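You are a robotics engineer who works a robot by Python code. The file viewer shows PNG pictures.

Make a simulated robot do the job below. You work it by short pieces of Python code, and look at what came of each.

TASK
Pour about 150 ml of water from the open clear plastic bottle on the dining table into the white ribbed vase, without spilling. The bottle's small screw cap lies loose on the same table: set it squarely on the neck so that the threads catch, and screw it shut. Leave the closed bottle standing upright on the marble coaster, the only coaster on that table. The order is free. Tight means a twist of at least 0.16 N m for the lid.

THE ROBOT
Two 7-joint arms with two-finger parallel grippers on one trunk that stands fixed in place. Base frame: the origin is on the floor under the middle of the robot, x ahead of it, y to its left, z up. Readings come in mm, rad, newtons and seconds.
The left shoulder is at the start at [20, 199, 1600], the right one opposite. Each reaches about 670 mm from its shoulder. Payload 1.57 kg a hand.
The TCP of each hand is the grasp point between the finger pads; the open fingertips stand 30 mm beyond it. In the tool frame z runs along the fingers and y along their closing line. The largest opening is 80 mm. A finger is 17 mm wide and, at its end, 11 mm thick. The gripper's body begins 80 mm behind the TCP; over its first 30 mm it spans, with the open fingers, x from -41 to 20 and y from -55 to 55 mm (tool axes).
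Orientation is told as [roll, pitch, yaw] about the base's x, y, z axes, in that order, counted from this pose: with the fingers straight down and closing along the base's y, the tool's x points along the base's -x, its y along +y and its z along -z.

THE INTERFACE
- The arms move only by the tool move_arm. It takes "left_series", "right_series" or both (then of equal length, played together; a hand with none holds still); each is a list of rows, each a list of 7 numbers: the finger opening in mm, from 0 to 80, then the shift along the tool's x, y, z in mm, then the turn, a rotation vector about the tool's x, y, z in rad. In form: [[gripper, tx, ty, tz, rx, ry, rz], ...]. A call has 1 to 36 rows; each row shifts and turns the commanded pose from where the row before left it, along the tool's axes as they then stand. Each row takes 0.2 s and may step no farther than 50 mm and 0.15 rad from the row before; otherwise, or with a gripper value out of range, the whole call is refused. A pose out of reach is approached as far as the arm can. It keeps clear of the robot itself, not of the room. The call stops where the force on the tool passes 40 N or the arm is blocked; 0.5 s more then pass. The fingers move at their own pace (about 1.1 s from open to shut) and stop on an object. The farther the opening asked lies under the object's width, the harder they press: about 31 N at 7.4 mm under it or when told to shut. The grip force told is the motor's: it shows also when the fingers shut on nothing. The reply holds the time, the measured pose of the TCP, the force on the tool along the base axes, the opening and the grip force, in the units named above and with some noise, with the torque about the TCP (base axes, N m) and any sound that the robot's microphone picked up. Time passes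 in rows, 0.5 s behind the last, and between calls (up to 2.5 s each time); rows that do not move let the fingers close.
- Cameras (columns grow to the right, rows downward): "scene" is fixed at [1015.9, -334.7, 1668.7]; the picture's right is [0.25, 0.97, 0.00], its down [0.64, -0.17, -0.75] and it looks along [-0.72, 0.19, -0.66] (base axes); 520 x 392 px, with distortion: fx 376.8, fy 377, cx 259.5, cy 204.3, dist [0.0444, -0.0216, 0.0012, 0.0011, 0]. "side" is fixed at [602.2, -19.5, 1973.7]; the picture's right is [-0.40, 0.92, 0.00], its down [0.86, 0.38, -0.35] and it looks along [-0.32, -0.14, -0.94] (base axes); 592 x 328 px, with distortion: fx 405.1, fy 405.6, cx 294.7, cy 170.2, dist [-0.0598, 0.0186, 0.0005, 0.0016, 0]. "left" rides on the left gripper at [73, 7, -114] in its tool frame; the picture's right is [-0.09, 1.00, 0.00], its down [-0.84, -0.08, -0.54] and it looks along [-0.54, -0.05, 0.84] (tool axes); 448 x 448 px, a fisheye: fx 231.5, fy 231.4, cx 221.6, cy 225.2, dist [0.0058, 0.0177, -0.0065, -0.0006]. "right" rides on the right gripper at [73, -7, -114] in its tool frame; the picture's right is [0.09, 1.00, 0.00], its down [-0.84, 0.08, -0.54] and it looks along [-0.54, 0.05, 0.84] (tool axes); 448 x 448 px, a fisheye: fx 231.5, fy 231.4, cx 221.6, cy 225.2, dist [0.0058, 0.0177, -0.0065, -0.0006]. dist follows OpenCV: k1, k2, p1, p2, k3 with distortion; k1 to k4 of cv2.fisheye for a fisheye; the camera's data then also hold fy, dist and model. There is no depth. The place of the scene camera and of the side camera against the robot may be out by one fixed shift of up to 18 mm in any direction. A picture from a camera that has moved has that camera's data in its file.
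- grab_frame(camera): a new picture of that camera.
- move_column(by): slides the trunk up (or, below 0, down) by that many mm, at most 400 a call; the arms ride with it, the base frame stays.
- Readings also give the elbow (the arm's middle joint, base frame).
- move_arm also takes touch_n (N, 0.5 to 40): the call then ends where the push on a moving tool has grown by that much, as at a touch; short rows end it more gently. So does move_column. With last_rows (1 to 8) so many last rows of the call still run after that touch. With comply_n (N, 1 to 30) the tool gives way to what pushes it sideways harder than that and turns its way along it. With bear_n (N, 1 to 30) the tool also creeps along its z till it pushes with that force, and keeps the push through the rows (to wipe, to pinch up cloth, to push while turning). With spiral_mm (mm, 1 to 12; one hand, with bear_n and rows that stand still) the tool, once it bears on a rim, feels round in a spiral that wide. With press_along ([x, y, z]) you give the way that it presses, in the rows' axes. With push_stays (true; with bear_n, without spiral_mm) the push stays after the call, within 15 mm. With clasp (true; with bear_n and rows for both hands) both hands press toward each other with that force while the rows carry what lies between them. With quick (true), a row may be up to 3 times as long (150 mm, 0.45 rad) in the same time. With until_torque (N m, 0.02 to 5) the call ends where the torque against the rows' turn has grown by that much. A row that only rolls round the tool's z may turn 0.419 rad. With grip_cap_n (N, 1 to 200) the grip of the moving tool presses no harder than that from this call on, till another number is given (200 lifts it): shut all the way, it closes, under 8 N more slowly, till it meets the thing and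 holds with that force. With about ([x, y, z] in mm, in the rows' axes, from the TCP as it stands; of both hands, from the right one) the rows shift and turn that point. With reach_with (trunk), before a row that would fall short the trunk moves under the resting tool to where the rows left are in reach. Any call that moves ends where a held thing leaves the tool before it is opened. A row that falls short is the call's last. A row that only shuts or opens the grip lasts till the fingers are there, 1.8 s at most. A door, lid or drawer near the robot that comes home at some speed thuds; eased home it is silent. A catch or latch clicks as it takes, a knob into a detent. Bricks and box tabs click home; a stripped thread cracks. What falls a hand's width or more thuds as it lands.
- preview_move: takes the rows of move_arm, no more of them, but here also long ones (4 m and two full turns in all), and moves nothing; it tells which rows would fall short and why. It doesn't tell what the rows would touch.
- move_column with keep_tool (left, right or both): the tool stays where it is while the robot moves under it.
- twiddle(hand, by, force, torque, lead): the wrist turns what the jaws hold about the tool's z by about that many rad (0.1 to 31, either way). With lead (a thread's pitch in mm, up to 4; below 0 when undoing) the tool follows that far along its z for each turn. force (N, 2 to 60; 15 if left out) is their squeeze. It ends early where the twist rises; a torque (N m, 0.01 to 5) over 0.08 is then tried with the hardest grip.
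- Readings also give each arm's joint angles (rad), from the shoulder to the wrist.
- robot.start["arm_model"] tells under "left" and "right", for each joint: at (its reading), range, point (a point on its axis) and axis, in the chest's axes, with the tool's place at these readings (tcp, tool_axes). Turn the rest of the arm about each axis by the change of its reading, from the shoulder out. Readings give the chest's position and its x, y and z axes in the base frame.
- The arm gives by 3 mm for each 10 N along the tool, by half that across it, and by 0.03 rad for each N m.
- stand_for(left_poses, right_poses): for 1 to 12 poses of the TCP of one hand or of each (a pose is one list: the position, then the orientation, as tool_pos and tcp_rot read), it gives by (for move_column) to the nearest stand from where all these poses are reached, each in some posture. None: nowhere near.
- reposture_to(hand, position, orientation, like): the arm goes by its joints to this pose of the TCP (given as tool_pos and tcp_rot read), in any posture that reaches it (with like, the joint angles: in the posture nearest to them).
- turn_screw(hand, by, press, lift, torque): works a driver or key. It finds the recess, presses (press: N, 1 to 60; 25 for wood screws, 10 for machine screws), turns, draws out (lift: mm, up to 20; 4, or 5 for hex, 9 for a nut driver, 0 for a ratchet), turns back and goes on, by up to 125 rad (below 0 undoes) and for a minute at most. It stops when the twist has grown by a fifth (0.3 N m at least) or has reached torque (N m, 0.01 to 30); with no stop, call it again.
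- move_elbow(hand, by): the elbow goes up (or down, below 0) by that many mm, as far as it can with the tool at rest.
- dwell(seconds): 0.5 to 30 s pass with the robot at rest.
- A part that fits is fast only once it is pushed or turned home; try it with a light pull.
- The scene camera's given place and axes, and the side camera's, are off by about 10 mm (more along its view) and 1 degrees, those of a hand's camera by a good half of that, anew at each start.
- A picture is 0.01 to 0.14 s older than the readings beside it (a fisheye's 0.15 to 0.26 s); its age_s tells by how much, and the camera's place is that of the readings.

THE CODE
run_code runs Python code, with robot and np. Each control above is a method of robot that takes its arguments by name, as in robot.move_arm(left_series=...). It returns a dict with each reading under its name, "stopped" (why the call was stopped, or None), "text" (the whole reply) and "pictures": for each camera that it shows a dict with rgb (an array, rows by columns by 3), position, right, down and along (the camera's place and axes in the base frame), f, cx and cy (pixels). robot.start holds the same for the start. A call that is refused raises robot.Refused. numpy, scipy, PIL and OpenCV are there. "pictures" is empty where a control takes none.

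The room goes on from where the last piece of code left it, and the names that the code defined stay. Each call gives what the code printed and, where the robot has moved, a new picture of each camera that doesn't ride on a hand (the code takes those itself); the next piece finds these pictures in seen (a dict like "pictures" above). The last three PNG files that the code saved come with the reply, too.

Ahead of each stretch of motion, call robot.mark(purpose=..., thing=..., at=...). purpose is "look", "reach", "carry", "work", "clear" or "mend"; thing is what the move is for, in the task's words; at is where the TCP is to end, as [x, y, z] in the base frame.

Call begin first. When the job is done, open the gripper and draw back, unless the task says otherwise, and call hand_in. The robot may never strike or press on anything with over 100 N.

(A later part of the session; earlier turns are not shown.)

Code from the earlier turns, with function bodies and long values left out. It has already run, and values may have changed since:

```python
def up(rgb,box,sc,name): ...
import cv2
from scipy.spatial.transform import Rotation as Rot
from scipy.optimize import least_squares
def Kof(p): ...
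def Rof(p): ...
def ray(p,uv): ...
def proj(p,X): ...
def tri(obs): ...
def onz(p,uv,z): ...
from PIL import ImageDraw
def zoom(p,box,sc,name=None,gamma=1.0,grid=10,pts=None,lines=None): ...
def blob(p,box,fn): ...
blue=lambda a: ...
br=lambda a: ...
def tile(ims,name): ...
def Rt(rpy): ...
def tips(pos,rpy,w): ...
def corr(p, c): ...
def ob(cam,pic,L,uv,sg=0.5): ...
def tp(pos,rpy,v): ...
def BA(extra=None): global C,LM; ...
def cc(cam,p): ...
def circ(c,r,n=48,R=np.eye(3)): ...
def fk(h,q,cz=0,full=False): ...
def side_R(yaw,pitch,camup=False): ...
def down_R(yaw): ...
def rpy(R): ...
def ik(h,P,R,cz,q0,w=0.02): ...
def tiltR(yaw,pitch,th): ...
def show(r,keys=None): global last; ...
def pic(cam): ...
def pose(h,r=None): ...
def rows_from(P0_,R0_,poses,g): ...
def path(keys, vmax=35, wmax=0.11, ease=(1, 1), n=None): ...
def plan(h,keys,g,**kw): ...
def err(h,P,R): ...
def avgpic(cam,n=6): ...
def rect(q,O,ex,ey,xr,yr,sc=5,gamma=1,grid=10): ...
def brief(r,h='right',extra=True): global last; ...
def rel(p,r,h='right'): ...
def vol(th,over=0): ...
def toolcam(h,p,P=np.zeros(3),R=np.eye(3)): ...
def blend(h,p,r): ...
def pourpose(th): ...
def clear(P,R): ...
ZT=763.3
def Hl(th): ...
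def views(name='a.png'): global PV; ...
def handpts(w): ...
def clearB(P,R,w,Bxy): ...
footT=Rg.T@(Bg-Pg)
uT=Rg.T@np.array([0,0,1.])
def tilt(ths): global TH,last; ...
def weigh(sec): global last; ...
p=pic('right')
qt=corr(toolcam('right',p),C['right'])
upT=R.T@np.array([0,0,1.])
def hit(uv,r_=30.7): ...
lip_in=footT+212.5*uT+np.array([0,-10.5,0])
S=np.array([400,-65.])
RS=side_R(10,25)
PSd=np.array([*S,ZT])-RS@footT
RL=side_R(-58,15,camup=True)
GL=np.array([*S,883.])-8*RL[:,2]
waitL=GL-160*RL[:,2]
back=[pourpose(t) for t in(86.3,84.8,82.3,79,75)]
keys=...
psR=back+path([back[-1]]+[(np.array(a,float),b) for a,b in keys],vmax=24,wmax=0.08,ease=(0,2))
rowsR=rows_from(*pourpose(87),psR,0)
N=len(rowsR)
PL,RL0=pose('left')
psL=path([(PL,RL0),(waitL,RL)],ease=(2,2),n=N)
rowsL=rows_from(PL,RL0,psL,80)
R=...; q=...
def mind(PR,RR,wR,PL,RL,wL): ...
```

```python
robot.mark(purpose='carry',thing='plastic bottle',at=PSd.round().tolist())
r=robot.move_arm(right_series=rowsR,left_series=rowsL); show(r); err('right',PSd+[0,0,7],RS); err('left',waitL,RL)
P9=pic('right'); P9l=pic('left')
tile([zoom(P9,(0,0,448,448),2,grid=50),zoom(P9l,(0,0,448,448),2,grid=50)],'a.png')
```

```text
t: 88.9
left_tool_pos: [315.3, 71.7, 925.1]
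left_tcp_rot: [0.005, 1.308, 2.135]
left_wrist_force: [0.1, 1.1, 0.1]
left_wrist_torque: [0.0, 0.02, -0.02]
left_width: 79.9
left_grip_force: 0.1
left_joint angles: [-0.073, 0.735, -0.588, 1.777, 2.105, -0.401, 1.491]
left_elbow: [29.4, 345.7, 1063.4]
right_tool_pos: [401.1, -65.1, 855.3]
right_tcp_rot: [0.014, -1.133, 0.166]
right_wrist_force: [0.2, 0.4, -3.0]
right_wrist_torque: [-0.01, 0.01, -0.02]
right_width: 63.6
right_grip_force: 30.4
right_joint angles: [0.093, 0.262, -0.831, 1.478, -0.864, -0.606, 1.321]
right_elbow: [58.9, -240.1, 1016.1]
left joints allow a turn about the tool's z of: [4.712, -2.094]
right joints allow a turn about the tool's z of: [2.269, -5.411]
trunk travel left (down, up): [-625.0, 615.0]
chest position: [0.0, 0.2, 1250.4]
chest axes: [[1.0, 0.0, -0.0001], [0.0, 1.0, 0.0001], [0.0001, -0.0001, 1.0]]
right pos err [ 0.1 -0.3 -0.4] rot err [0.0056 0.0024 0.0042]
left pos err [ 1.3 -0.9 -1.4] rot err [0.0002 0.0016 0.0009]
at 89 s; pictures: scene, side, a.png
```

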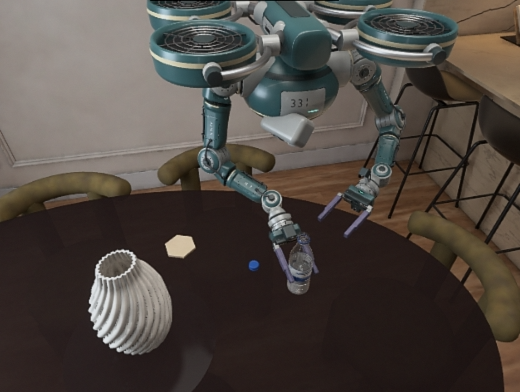

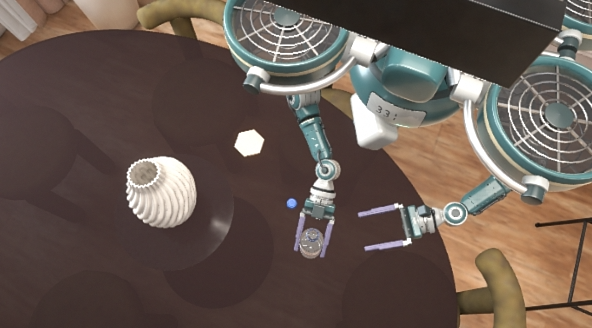

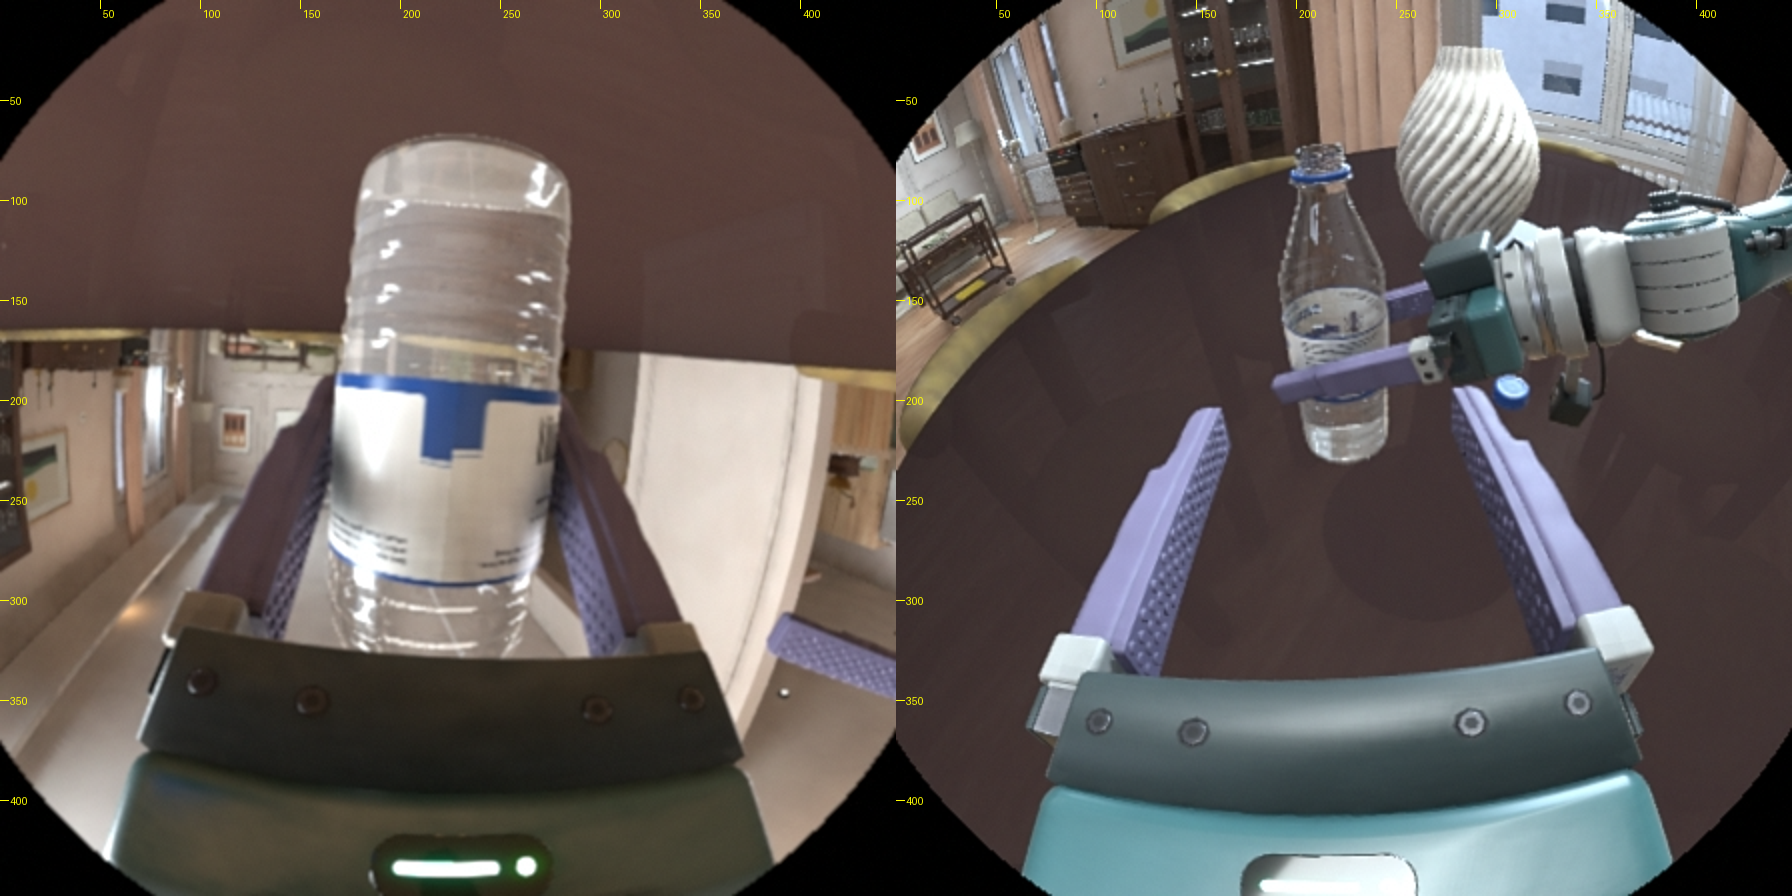

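```python
P,R=pose('right'); dn=R.T@np.array([0,0,-1.])
rows=[[0,*(dn*d),0,0,0] for d in(3,2.5,1.5,1,1)]
r=robot.move_arm(right_series=rows,touch_n=2.5); brief(r)
P10=pic('left'); q=cc('left',blend('left',P10,last))
d=np.array([*S,0])-q['position']; d[2]=0; d/=np.linalg.norm(d)
rect(q,[*S,0],[d[1],-d[0],0],[0,0,1],(-50,50),(730,995),4).save('a.png')
```

```text
t: 90.5 | right_tool_pos: [399.8, -65.4, 849.0] | right_tcp_rot: [0.01, -1.134, 0.168] | right_wrist_force: [0.4, 0.7, 0.4] | right_wrist_torque: [0.0, -0.03, 0.03] | right_width: 63.6 | right_grip_force: 30.7 | right_joint angles: [0.091, 0.248, -0.822, 1.44, -0.906, -0.583, 1.354] | right_elbow: [59.3, -241.4, 1014.8] | right joints allow a turn about the tool's z of: [2.269, -5.411] | chest position: [0.1, 0.1, 1250.4] | stopped in row 5 (right hand): the force on the tool changed by as much as was asked; the commanded pose now lies on the row's line, as far along as the tool got
at 90 s; pictures: scene, side, a.png
```

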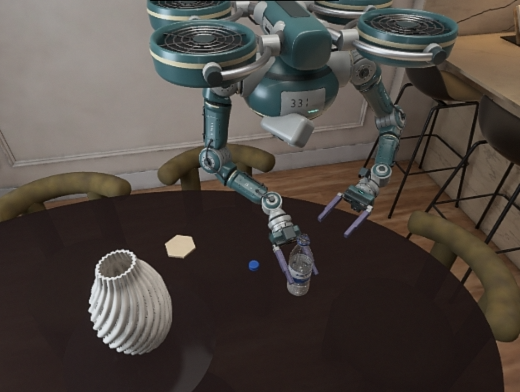

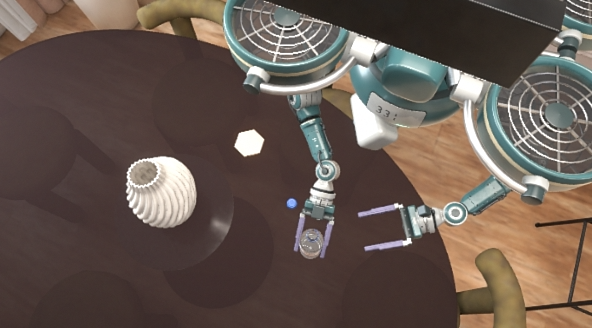

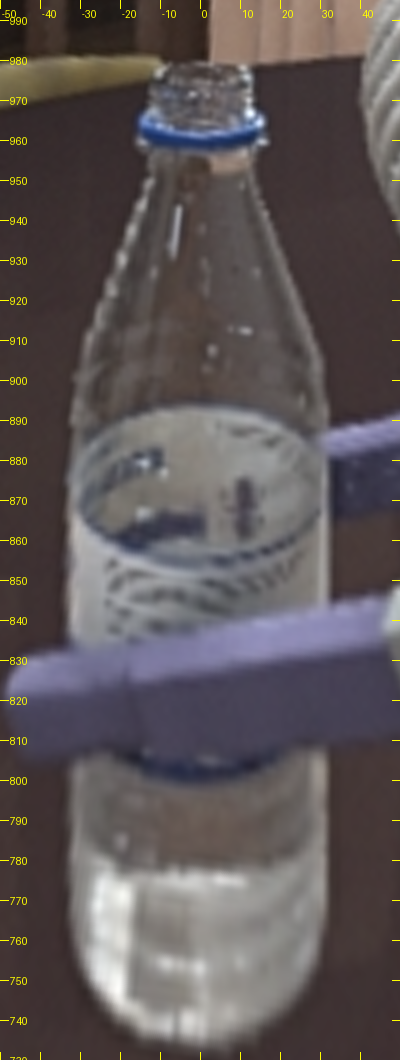

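```python
CAP=LM['cap'].copy(); RC=down_R(105); preC=np.array([CAP[0],CAP[1],ZT+30+42])
P,R=pose('right'); R=RS; P=np.array([400.3,-65.2,849])
k1=P-70*R[:,2]
Rm=(Rot.from_matrix(R)*Rot.from_rotvec(0.42*(Rot.from_matrix(R).inv()*Rot.from_matrix(RC)).as_rotvec())).as_matrix()
psR=path([(P,R),(k1,R),(np.array([305,-135,885.]),Rm),(preC,RC)],vmax=30,wmax=0.13,ease=(1,1)); N=len(psR)
gR=[80]*7+[46]*(N-7)
PL,RL0=pose('left'); nL=11
psL=[(PL,RL0)]*(N-nL)+path([(PL,RL0),(GL,RL)],ease=(1,2),n=nL)
rowsR=rows_from(P,R,psR,gR); rowsL=rows_from(PL,RL0,psL,80)
print(N,[mind(*a,g,*b,80) for a,b,g in zip(psR,psL,gR)])
print([clearB(*a,80 if i<9 else 46,S) for i,a in enumerate(psR)]); print([clearB(*b,80,S) for b in psL[-6:]])
print([round(float((handpts(80)@b.T+a)[:,2].min()-ZT)) for a,b in psR])
q=np.array(last['right_joint angles'])
for a in psR[::3]+[psR[-1]]:
    q,e,m,el=ik('right',*a,1250.5,q); print(q.round(2),'%.1f %.2f'%(e,m),el.round())
print(robot.preview_move(right_series=rowsR,left_series=rowsL)['text'])
```

```text
20 [46.0, 47.0, 49.0, 62.0, 73.0, 82.0, 91.0, 113.0, 121.0, 123.0, 120.0, 114.0, 112.0, 109.0, 97.0, 84.0, 68.0, 53.0, 44.0, 39.0]
[7.4, 6.5, 11.5, 24.8, 33.1, 41.2, 49.4, 53.3, 56.3, 57.2, 60.9, 63.8, 66.9, 69.9, 73.0, 76.0, 70.9, 61.3, 55.1, 52.2]
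[20.0, 10.2, 7.6, 7.7, 7.7, 7.8]
[46, 55, 67, 76, 85, 90, 87, 85, 83, 81, 79, 76, 73, 69, 64, 59, 53, 48, 44, 42]
[ 0.09  0.29 -0.88  1.5  -0.89 -0.65  1.38] 0.0 0.69 [  58. -248. 1018.]
[-0.08  0.51 -0.93  1.89 -0.83 -0.8   1.28] 0.0 0.62 [  18. -298. 1031.]
[ 0.1   0.84 -1.07  2.09 -0.36 -0.79  0.93] 0.0 0.42 [  51. -362. 1076.]
[ 0.36  1.01 -1.18  2.14  0.18 -0.77  0.45] 0.0 0.37 [  81. -388. 1116.]
[ 0.56  1.02 -1.23  2.08  0.66 -0.9  -0.11] 0.0 0.43 [ 105. -389. 1130.]
[ 0.7   0.91 -1.29  1.92  0.9  -1.11 -0.53] 0.0 0.59 [ 133. -372. 1128.]
[ 0.82  0.75 -1.42  1.72  0.97 -1.27 -0.79] 0.0 0.74 [ 164. -343. 1122.]
[ 0.85  0.73 -1.45  1.69  0.98 -1.28 -0.81] 0.0 0.73 [ 169. -338. 1123.]
every row is in reach
at 90 s; pictures: scene, side
```

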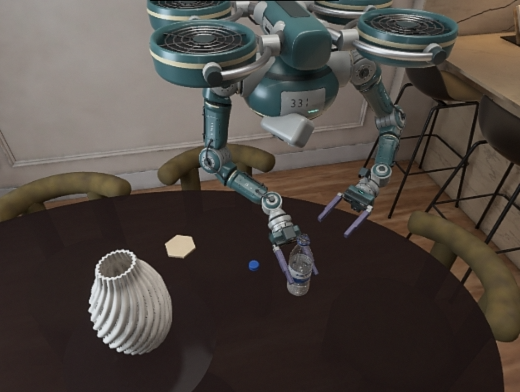

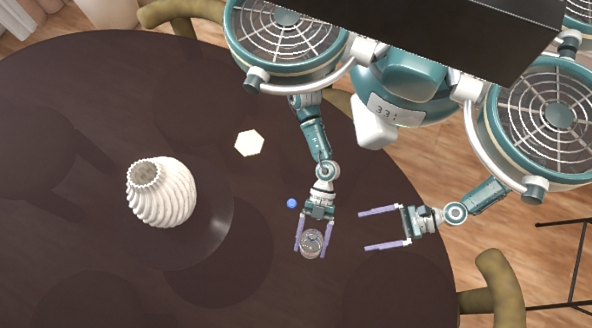

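```python
robot.mark(purpose='clear',thing='plastic bottle',at=k1.round().tolist())
r=robot.move_arm(right_series=[[80,0,0,0,0,0,0]]); brief(r)
robot.mark(purpose='reach',thing='screw cap (right hand), plastic bottle (left hand)',at=[round(CAP[0]),round(CAP[1]),round(ZT+31)])
r=robot.move_arm(right_series=rowsR,left_series=rowsL); show(r); err('right',preC,RC); err('left',GL,RL)
```

```text
t: 91.2 | right_tool_pos: [399.8, -65.3, 849.0] | right_tcp_rot: [0.01, -1.134, 0.168] | right_wrist_force: [-0.2, -0.2, -0.4] | right_mean force: [0.14, 0.09, -0.06] | right_wrist_torque: [0.01, -0.02, -0.02] | right_width: 80.1 | right_grip_force: 0.1 | right_joint angles: [0.091, 0.248, -0.822, 1.438, -0.906, -0.583, 1.354] | right_elbow: [59.3, -241.4, 1014.8] | right joints allow a turn about the tool's z of: [2.269, -5.411] | chest position: [0.1, 0.1, 1250.4]
t: 95.7
left_tool_pos: [394.8, -57.7, 887.7]
left_tcp_rot: [0.004, 1.307, 2.129]
left_wrist_force: [0.5, 0.2, 0.4]
left_wrist_torque: [0.03, 0.0, 0.01]
left_width: 79.9
left_grip_force: 0.2
left_joint angles: [0.326, 0.173, -0.768, 1.127, 1.963, -0.393, 1.429]
left_elbow: [116.4, 222.9, 1030.9]
right_tool_pos: [295.8, -173.7, 834.4]
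right_tcp_rot: [-0.001, -0.001, 1.835]
right_wrist_force: [-0.9, 0.8, -0.3]
right_wrist_torque: [-0.02, 0.0, 0.0]
right_width: 46.2
right_grip_force: 0.1
right_joint angles: [0.925, 0.731, -1.562, 1.688, 1.021, -1.223, -0.784]
right_elbow: [177.1, -342.2, 1129.7]
left joints allow a turn about the tool's z of: [4.363, -2.094]
right joints allow a turn about the tool's z of: [4.887, -2.443]
trunk travel left (down, up): [-625.0, 615.0]
chest position: [0.1, 0.1, 1250.5]
chest axes: [[1.0, 0.0, 0.0], [0.0, 1.0, 0.0], [0.0, 0.0, 1.0]]
right pos err [-0.3 -0.1 -0.9] rot err [ 0.0012 -0.0007  0.0024]
left pos err [-1.1  0.7  2.6] rot err [ 0.0011  0.0019 -0.0042]
at 96 s; pictures: scene, side
```

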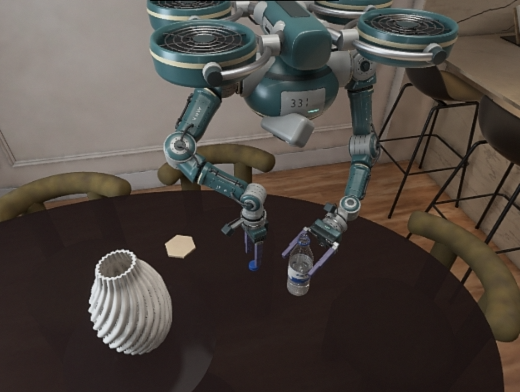

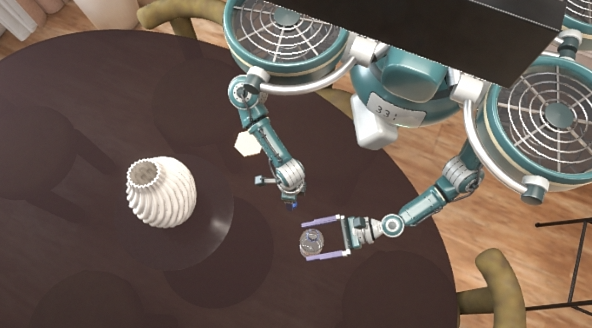

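```python
PR=pic('right'); PLc=pic('left')
qr=cc('right',blend('right',PR,last)); ql=cc('left',blend('left',PLc,last))
tile([zoom(PR,(0,0,448,448),2,grid=50),zoom(PLc,(0,0,448,448),2,grid=50)],'a.png')
d=np.array([*S,0])-ql['position']; d[2]=0; d/=np.linalg.norm(d)
uv=proj(qr,CAP); bx=(int(uv[0])-32,int(uv[1])-32,int(uv[0])+32,int(uv[1])+32)
tile([rect(ql,[*S,0],[d[1],-d[0],0],[0,0,1],(-50,50),(830,995),5),zoom(qr,bx,10),zoom(qr,bx,10,lines=[proj(qr,circ([*CAP[:2],z],15)) for z in(ZT,ZT+12)])],'b.png')
```

```text
at 96 s; pictures: a.png, b.png
```

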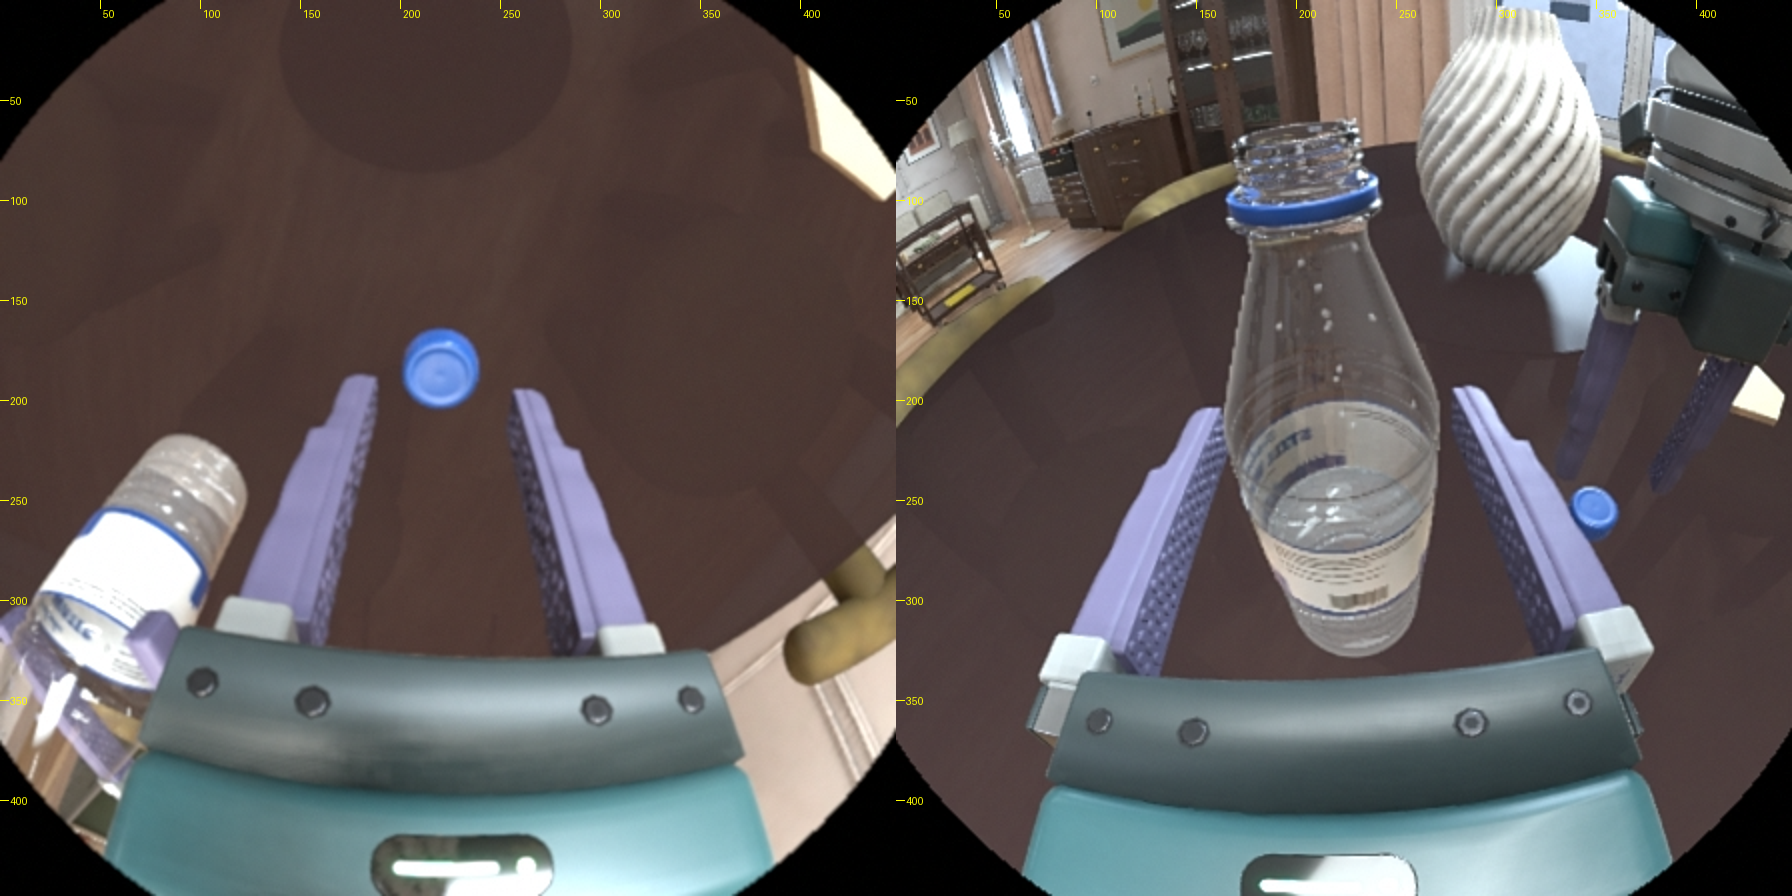

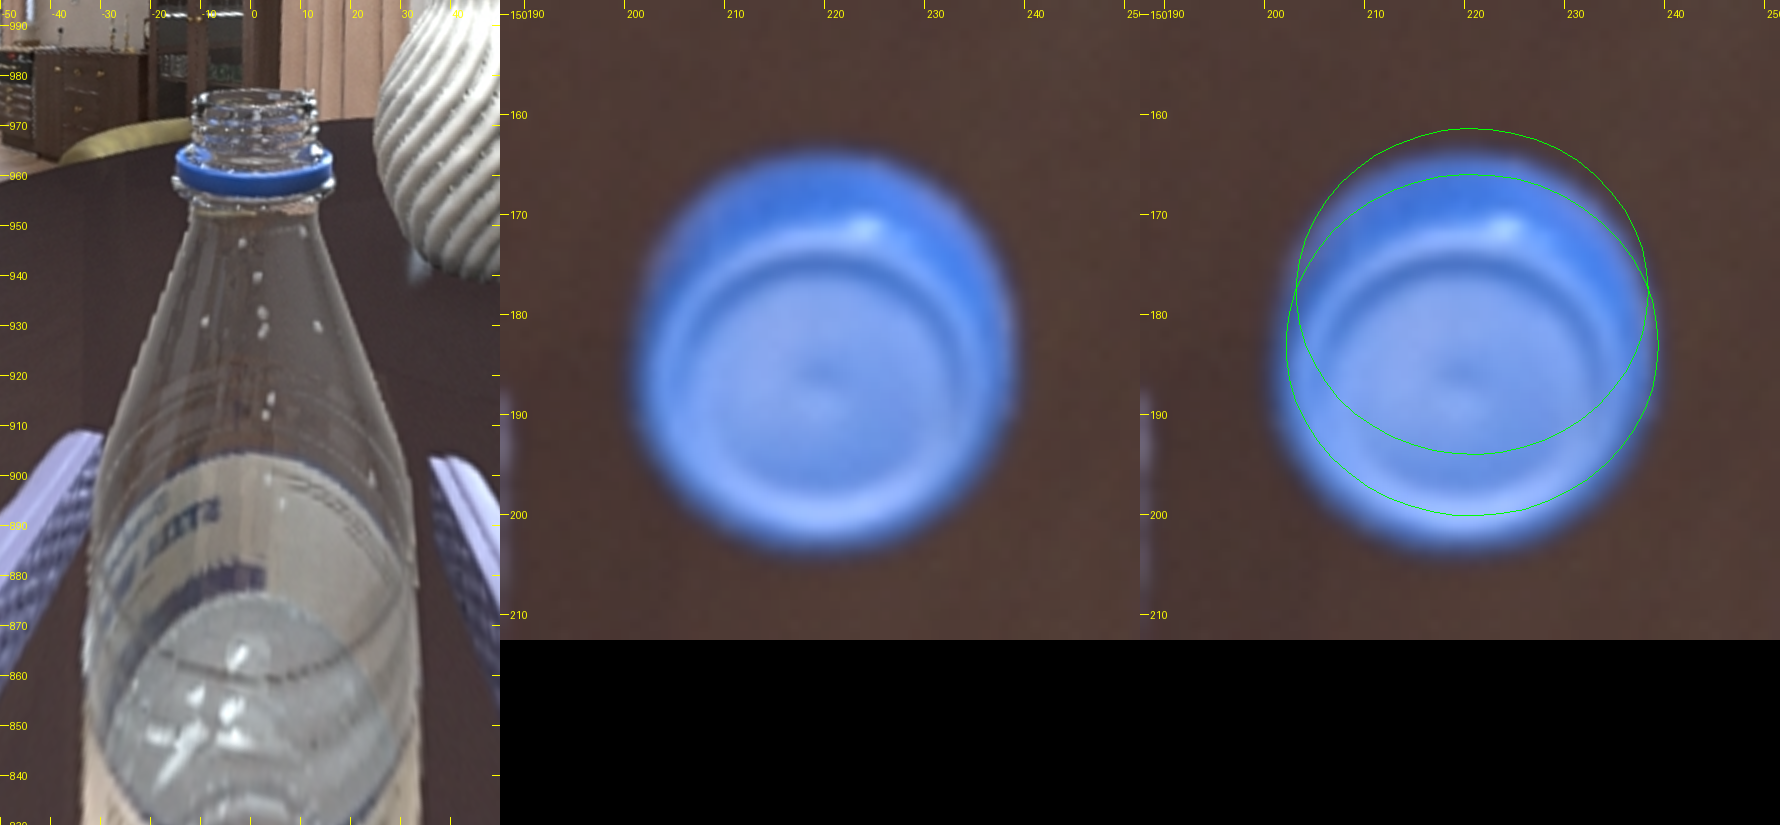

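```python
from scipy.spatial import ConvexHull
from scipy import ndimage as ndi
def contour(p,box,fn=blue,frac=.5):
    a=p['rgb'][box[1]:box[3],box[0]:box[2]].astype(float); w=fn(a); sc=8
    w=cv2.resize(w,None,fx=sc,fy=sc,interpolation=cv2.INTER_CUBIC)
    bg=np.median(w[0]); fg=np.percentile(w[w>(bg+w.max())/2],50)
    m=(w>bg+(fg-bg)*frac).astype(np.uint8); cs,_=cv2.findContours(m,cv2.RETR_EXTERNAL,cv2.CHAIN_APPROX_NONE)
    c=max(cs,key=cv2.contourArea).reshape(-1,2); return (c+.5)/sc-.5+[box[0],box[1]]
def hull_d(pts2,c):
    H=ConvexHull(pts2); return (c@H.equations[:,:2].T+H.equations[:,2]).max(1)
def cap_pts(c,r_,h,R=np.eye(3),ch=1.2):
    return np.vstack([circ(c,r_,64,R),circ(c+R[:,2]*(h-ch),r_,64,R),circ(c+R[:,2]*h,r_-ch,64,R)])
cR=contour(PR,(195,158,246,210),lambda a:a[...,2])[::6]
for zt in(762,763.3,764.5):
    f=lambda x:hull_d(proj(qr,cap_pts(np.array([x[0],x[1],zt]),x[2],x[3])),cR)
    o=least_squares(f,[*CAP[:2],15,13]); print(zt,o.x.round(2),np.std(o.fun).round(2))
c=blob(PLc,(336,240,364,274),lambda a:a[...,2]-a[...,0]-30)[0]; print(c,proj(ql,CAP))
print(tri([(qr,cR.mean(0)),(ql,(349,255.5))]))
print(qr['position'],PR['position'])
```

```text
762 [ 295.64 -170.66   15.24   13.66] 0.24
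763.3 [ 295.82 -171.16   15.13   13.58] 0.24
764.5 [ 295.99 -171.61   15.03   13.5 ] 0.24
[348.6444544  254.37847487] [349.62175154 256.54748044]
(array([ 297.07099304, -172.4671975 ,  772.76624901]), [array([-0.8, -0.4]), array([0.5, 0.2])])
[ 321.69977133 -241.55139541  947.78990141] [ 321.2 -240.2  948.2]
at 96 s; pictures: none, as the robot has not moved
```

```python
GC=np.array([296.0,-171.9,ZT+32.0])
P,R=pose('right'); psR=path([(P,RC),(GC,RC)],vmax=12,ease=(1,1.5)); rowsR=rows_from(P,RC,psR,40); N=len(rowsR)
rowsL=[[0,0,0,0,0,0,0]]*N
r=robot.move_arm(right_series=rowsR,left_series=rowsL,grip_cap_n=200); show(r); err('right',GC,RC)
```

```text
t: 97.4
left_tool_pos: [394.3, -57.3, 887.3]
left_tcp_rot: [0.006, 1.305, 2.134]
left_wrist_force: [0.5, -0.3, -0.4]
left_wrist_torque: [-0.02, -0.03, 0.01]
left_width: 63.1
left_grip_force: 30.8
left_joint angles: [0.323, 0.175, -0.764, 1.129, 1.963, -0.393, 1.426]
left_elbow: [112.3, 222.0, 1025.7]
right_tool_pos: [297.8, -173.4, 794.9]
right_tcp_rot: [-0.001, -0.001, 1.835]
right_wrist_force: [-0.6, -0.7, 0.7]
right_wrist_torque: [-0.01, -0.02, 0.01]
right_width: 40.0
right_grip_force: 0.0
right_joint angles: [0.855, 0.653, -1.581, 1.518, 0.983, -1.122, -0.829]
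right_elbow: [173.9, -323.2, 1113.0]
left joints allow a turn about the tool's z of: [4.363, -2.094]
right joints allow a turn about the tool's z of: [4.887, -2.269]
trunk travel left (down, up): [-625.0, 615.0]
chest position: [0.2, 0.1, 1250.5]
chest axes: [[1.0, 0.0, 0.0001], [0.0, 1.0, 0.0], [-0.0001, 0.0, 1.0]]
right pos err [ 1.8 -1.5 -0.4] rot err [ 0.0012 -0.0007  0.0024]
at 97 s; pictures: scene, side
```

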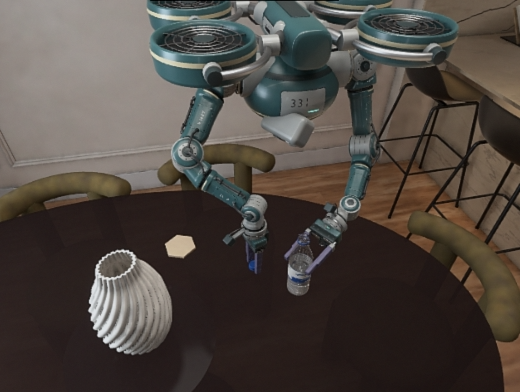

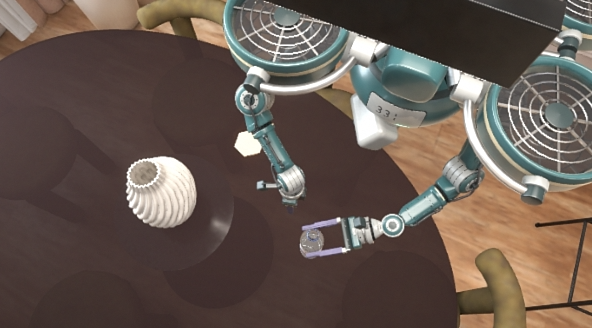

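```python
PR=pic('right'); PLc=pic('left')
qt=corr(toolcam('right',PR),C['right']); ql=cc('left',blend('left',PLc,last))
cR=contour(PR,(194,175,248,232),lambda a:a[...,2]-a[...,0]*.7)[::6]
Rdn=np.diag([1,-1,-1.])
for zb in(31,32,33):
    f=lambda x:hull_d(proj(qt,cap_pts(np.array([x[0],x[1],zb]),x[2],x[3],Rdn)),cR)
    o=least_squares(f,[0,0,15,13]); print(zb,o.x.round(2),np.std(o.fun).round(2))
pads=[proj(qt,[[7.8,sg*20,0],[7.8,sg*20,30],[-7.8,sg*20,30],[-7.8,sg*20,0]]) for sg in(-1,1)]
tile([zoom(qt,(165,165,275,255),8,lines=pads+[cR]),zoom(PLc,(310,200,400,290),8,gamma=.7)],'a.png')
```

```text
31 [1.190e+00 1.000e-02 1.490e+01 1.458e+01] 0.26
32 [ 0.69  0.06 15.   14.67] 0.26
33 [ 0.19  0.11 15.1  14.76] 0.26
at 97 s; pictures: a.png
```

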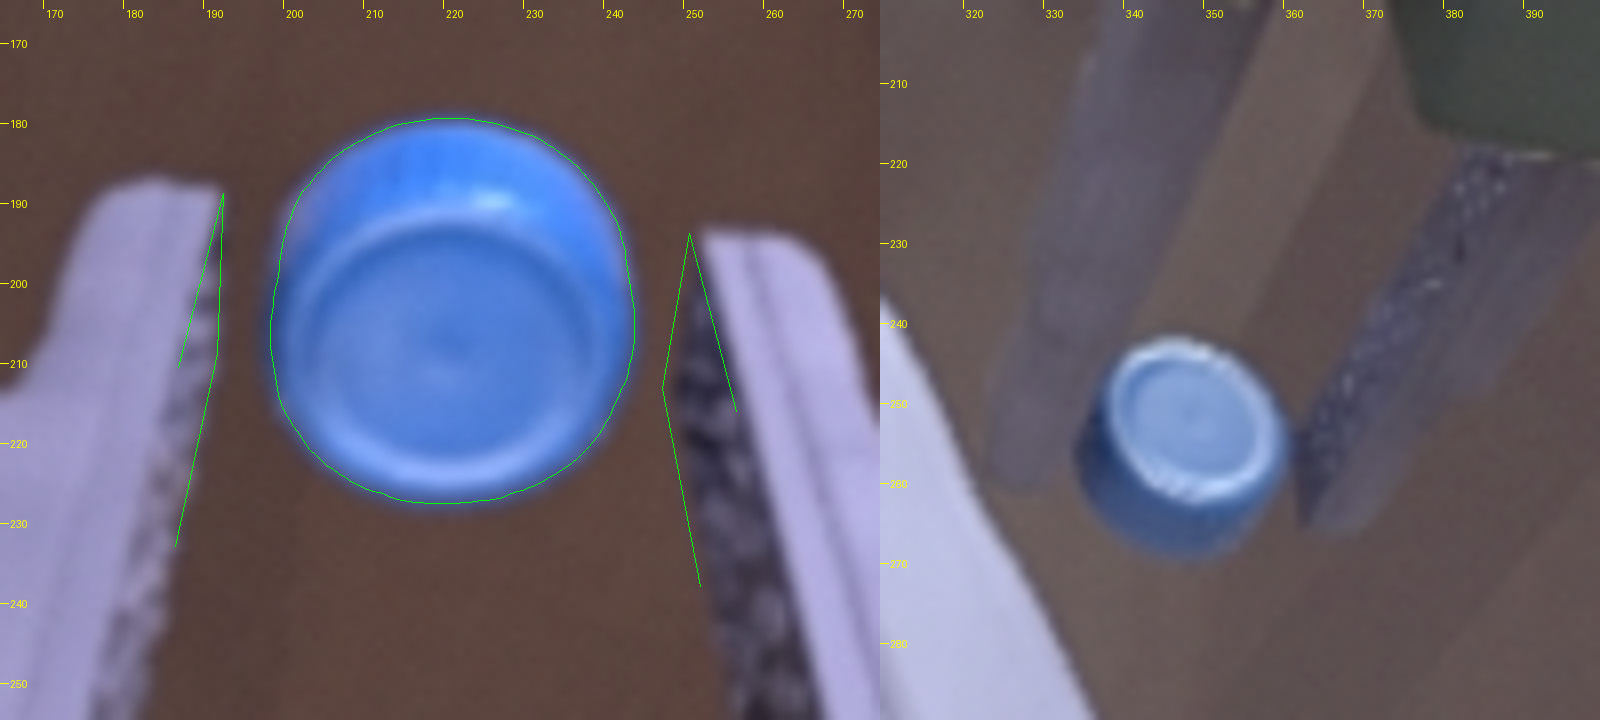

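```python
r=robot.move_arm(right_series=[[0,0,0,0,0,0,0]],grip_cap_n=200); brief(r)
PC1=pic('right')
RN=down_R(205); NK=np.array([399.6,-65.2,977.]); aboveN=NK+[0,0,32+11]
P,R=pose('right')
psR=path([(P,RC),(P+[1,1,45],down_R(115)),(np.array([312,-155,935.]),down_R(145)),(np.array([352,-113,1020.]),down_R(180)),(aboveN,RN)],vmax=30,wmax=0.14,ease=(1,1.5))
rowsR=rows_from(P,RC,psR,0); N=len(rowsR)
cb=[clearB(*a,30,S) for a in psR]; md=[mind(*a,30,*pose('left'),63) for a in psR]; print(N,cb,md)
pv=robot.preview_move(right_series=rowsR)['text']; print(pv)
assert 25<r['right_width']<33 and min(cb[:-3])>15 and min(md)>20 and 'every row' in pv
robot.mark(purpose='carry',thing='screw cap',at=(NK+[0,0,24]).round().tolist())
r=robot.move_arm(right_series=rowsR); show(r); err('right',aboveN,RN)
```

```text
t: 98.2 | right_tool_pos: [297.8, -173.5, 794.9] | right_tcp_rot: [-0.001, 0.001, 1.835] | right_wrist_force: [1.0, -0.4, 0.7] | right_mean force: [-0.05, 0.13, 0.16] | right_wrist_torque: [0.01, 0.01, -0.01] | right_width: 30.2 | right_grip_force: 31.1 | right_joint angles: [0.855, 0.654, -1.581, 1.518, 0.983, -1.122, -0.829] | right_elbow: [173.9, -323.2, 1113.0] | right joints allow a turn about the tool's z of: [4.887, -2.269] | chest position: [0.1, 0.1, 1250.5]
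16 [49.0, 50.0, 59.5, 69.0, 67.4, 67.2, 63.6, 61.8, 55.9, 46.0, 36.3, 24.8, 15.0, 12.7, 12.7, 12.9] [37.0, 41.0, 56.0, 68.0, 63.0, 56.0, 56.0, 63.0, 76.0, 89.0, 79.0, 70.0, 62.0, 58.0, 56.0, 54.0]
every row is in reach
Traceback (most recent call last):
  File "code39", line 10, in <module>
    assert 25<r['right_width']<33 and min(cb[:-3])>15 and min(md)>20 and 'every row' in pv
           ^^^^^^^^^^^^^^^^^^^^^^^^^^^^^^^^^^^^^^^^^^^^^^^^^^^^^^^^^^^^^^^^^^^^^^^^^^^^^^^
AssertionError
at 98 s; pictures: scene, side
```

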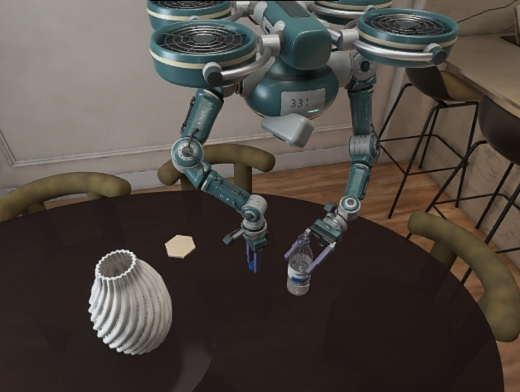

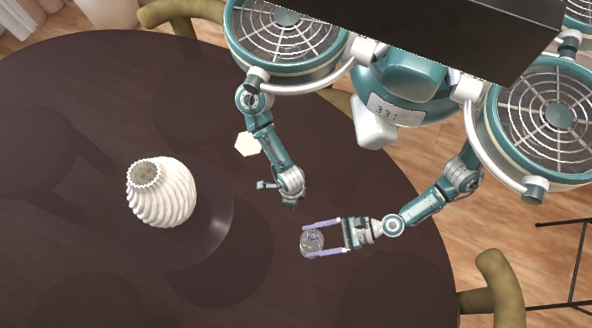

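```python
robot.mark(purpose='carry',thing='screw cap',at=(NK+[0,0,24]).round().tolist())
r=robot.move_arm(right_series=rowsR); show(r); err('right',aboveN,RN)
```

```text
t: 101.9
left_tool_pos: [394.4, -56.3, 885.5]
left_tcp_rot: [0.01, 1.307, 2.136]
left_wrist_force: [0.2, 0.0, 0.2]
left_wrist_torque: [0.03, 0.07, -0.01]
left_width: 63.1
left_grip_force: 31.2
left_joint angles: [0.323, 0.171, -0.761, 1.126, 1.965, -0.396, 1.421]
left_elbow: [114.7, 223.6, 1029.7]
right_tool_pos: [397.3, -63.5, 1021.7]
right_tcp_rot: [-0.007, 0.001, -2.702]
right_wrist_force: [-0.2, -0.8, -0.2]
right_wrist_torque: [-0.01, -0.03, -0.01]
right_width: 30.2
right_grip_force: 30.9
right_joint angles: [1.463, 0.267, -1.477, 1.272, 1.456, -1.597, -2.583]
right_elbow: [257.0, -237.3, 1228.9]
right joints allow a turn about the tool's z of: [5.585, -0.349]
trunk travel left (down, up): [-625.0, 615.0]
chest position: [0.0, 0.1, 1251.0]
chest axes: [[1.0, 0.0, -0.0001], [0.0, 1.0, 0.0], [0.0001, 0.0, 1.0]]
right pos err [-2.3  1.7  1.7] rot err [0.0068 0.0021 0.0033]
at 102 s; pictures: scene, side
```

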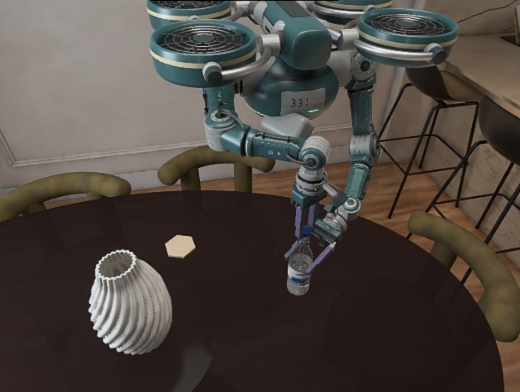

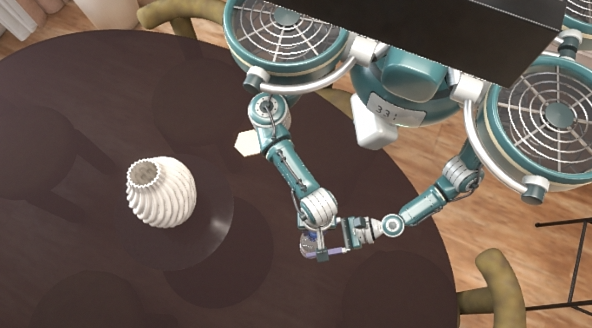

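```python
def look():
    global PR,PLc,qr,ql,dl
    PR=pic('right'); PLc=pic('left')
    qr=cc('right',blend('right',PR,last)); ql=cc('left',blend('left',PLc,last))
    dl=NK-ql['position']; dl[2]=0; dl/=np.linalg.norm(dl)
look()
tile([rect(ql,[*NK[:2],0],[dl[1],-dl[0],0],[0,0,1],(-30,30),(945,1012),13,grid=5),zoom(PR,(180,150,262,240),10)],'a.png')
tile([zoom(PC1,(180,165,262,240),8),zoom(PR,(180,165,262,240),8)],'b.png')
print(ql['position'],dl)
```

```text
[341.55207633  14.19505959 988.03477421] [ 0.59020519 -0.80725327  0.        ]
at 102 s; pictures: a.png, b.png
```

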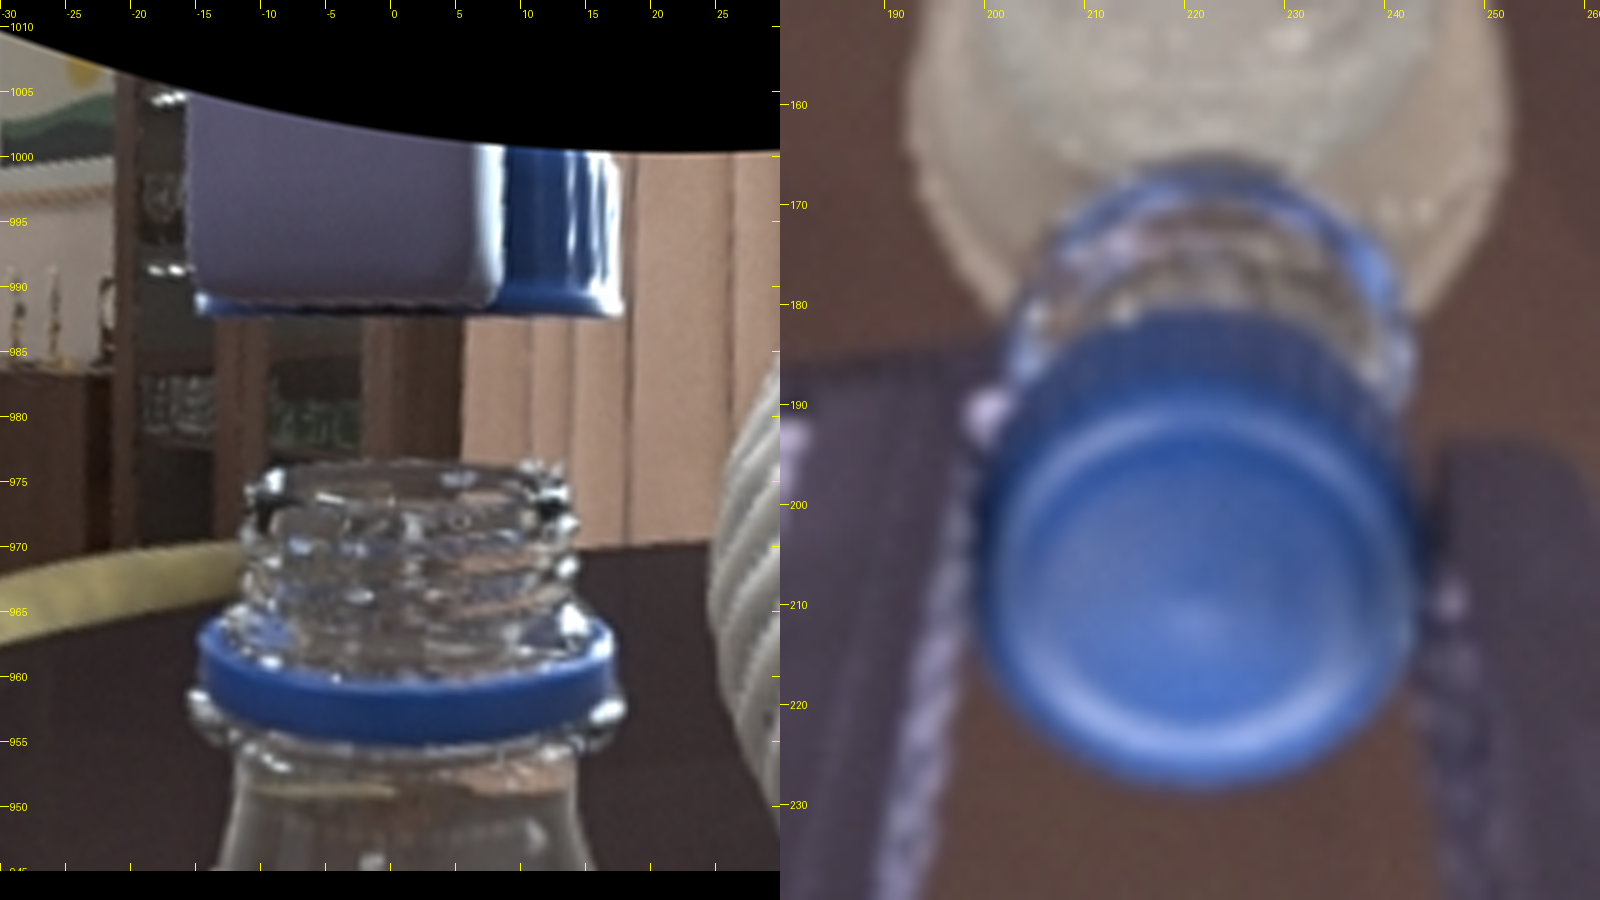

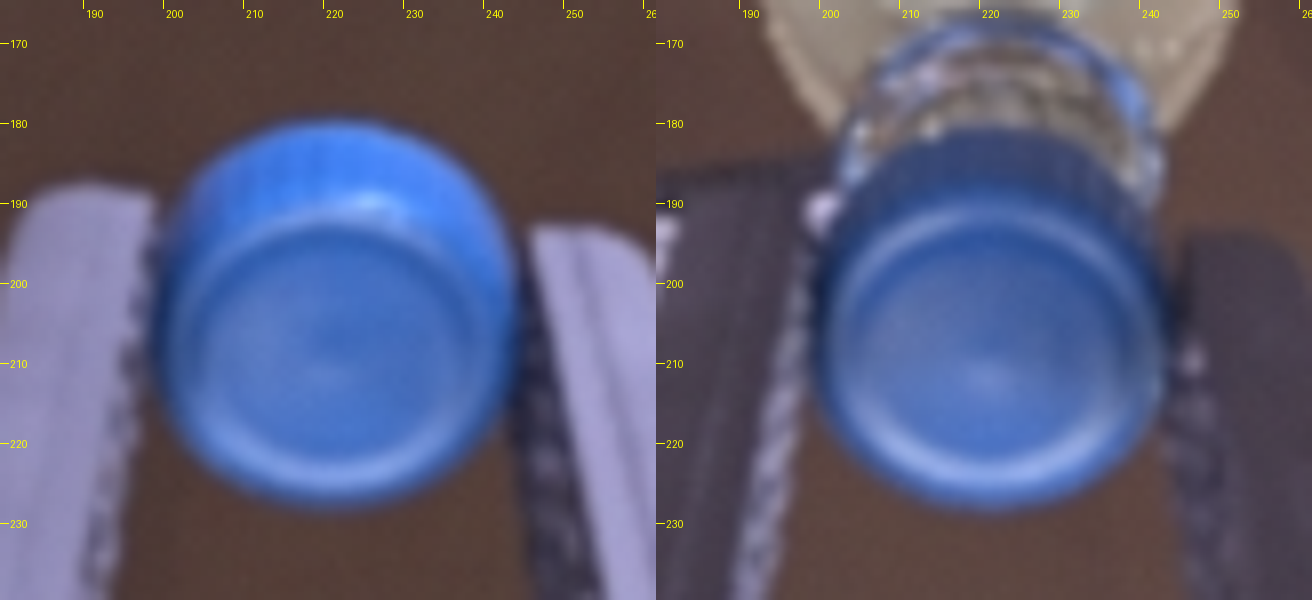

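```python
qt=corr(toolcam('right',PR),C['right'])
capc=np.array([0.7,0.06,32.])
# rectify in the plane of the ring's top (tool z = 32+24.7) and of the cap's top
ims=[]
for z,rr in((32+25.5,15.7),(32-14,15)):
    im=rect(qt,[0,0,z],[0,1,0],[1,0,0],(-25,25),(-25,25),16,grid=5); d=ImageDraw.Draw(im)
    cx_,cy_=(capc[1]+25)*16,(25-capc[0])*16; d.ellipse([cx_-rr*16,cy_-rr*16,cx_+rr*16,cy_+rr*16],outline=(0,255,0)); d.line([cx_,0,cx_,800],fill=(0,255,0)); ims.append(im)
tile(ims,'a.png')
```

```text
at 102 s; pictures: a.png
```

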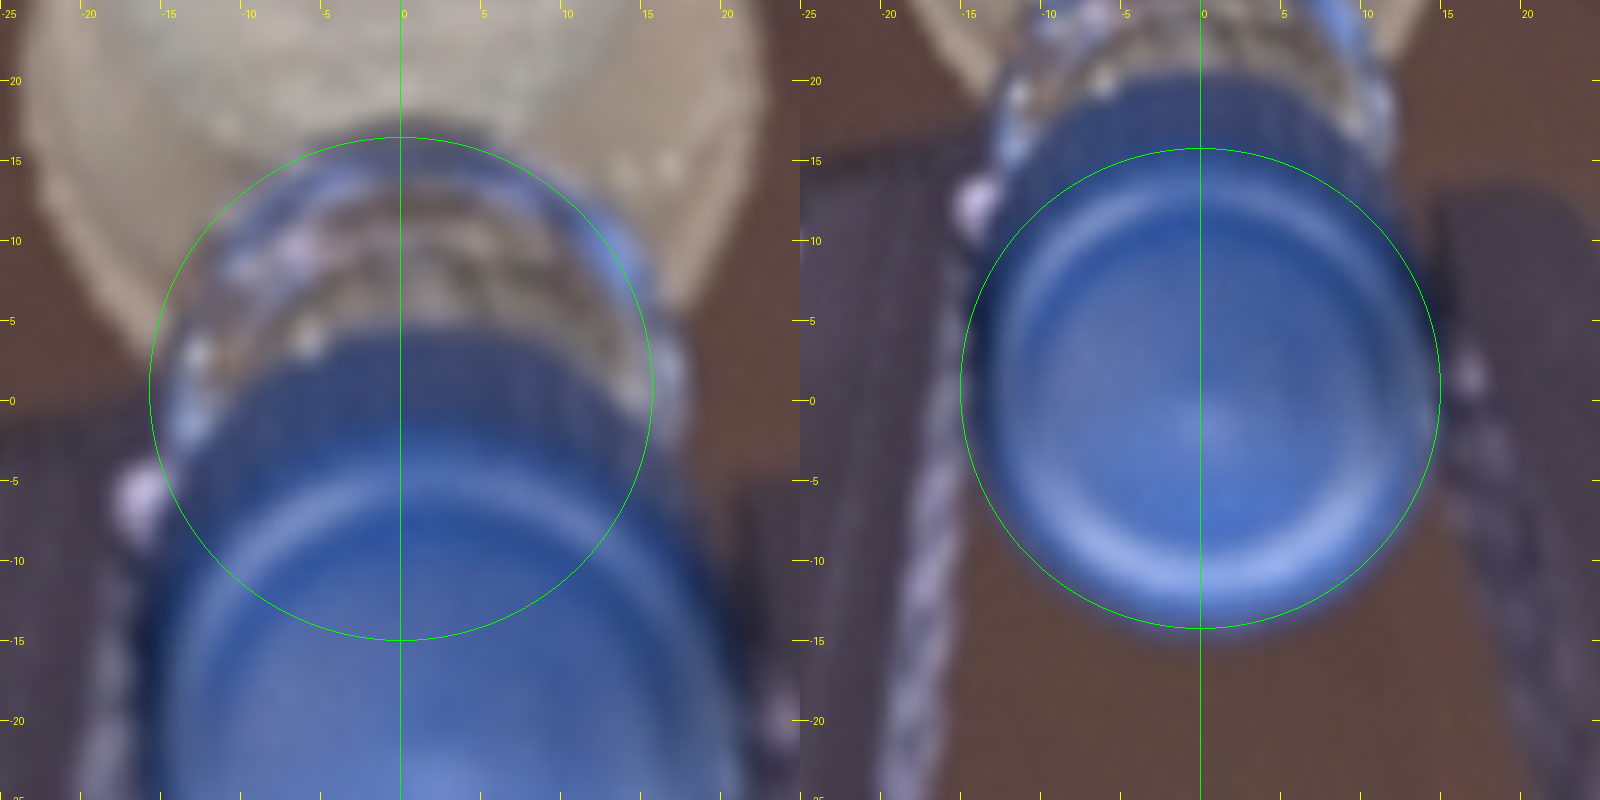

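```python
rows=[[0,.15,.5,3,0,0,0],[0,.15,.6,4,0,0,0],[0,.1,.3,2.5,0,0,0],[0,0,0,1.2,0,0,0]]
r=robot.move_arm(right_series=rows,touch_n=3); brief(r)
```

```text
t: 103.0 | right_tool_pos: [398.8, -65.1, 1010.3] | right_tcp_rot: [-0.006, 0.0, -2.703] | right_wrist_force: [0.7, -0.2, 0.7] | right_wrist_torque: [0.0, -0.04, -0.01] | right_width: 30.2 | right_grip_force: 30.5 | right_joint angles: [1.442, 0.265, -1.485, 1.258, 1.44, -1.578, -2.592] | right_elbow: [255.4, -233.9, 1220.4] | right joints allow a turn about the tool's z of: [5.76, -0.349] | chest position: [0.1, 0.1, 1251.1]
at 103 s; pictures: scene, side
```

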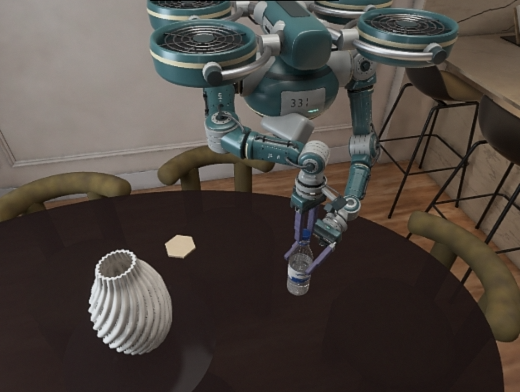

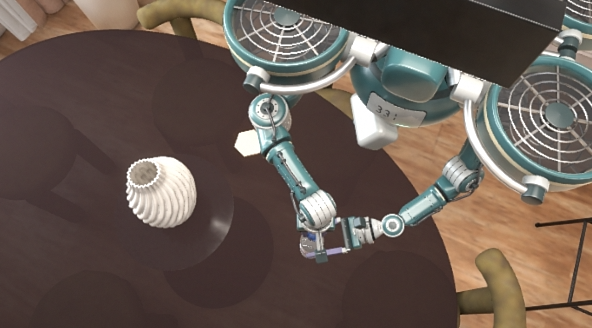

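```python
def look2(zr=None,name='a.png'):
    look(); qt=corr(toolcam('right',PR),C['right'])
    z=zr or 45
    im=rect(qt,[0,0,z],[0,1,0],[1,0,0],(-25,25),(-25,25),16,grid=5); d=ImageDraw.Draw(im); rr=16
    cx_,cy_=(capc[1]+25)*16,(25-capc[0])*16; d.ellipse([cx_-rr*16,cy_-rr*16,cx_+rr*16,cy_+rr*16],outline=(0,255,0))
    tile([rect(ql,[*NK[:2],0],[dl[1],-dl[0],0],[0,0,1],(-32,32),(945,1003),14,grid=5),im],name)
look2(46)
```

```text
at 103 s; pictures: a.png
```

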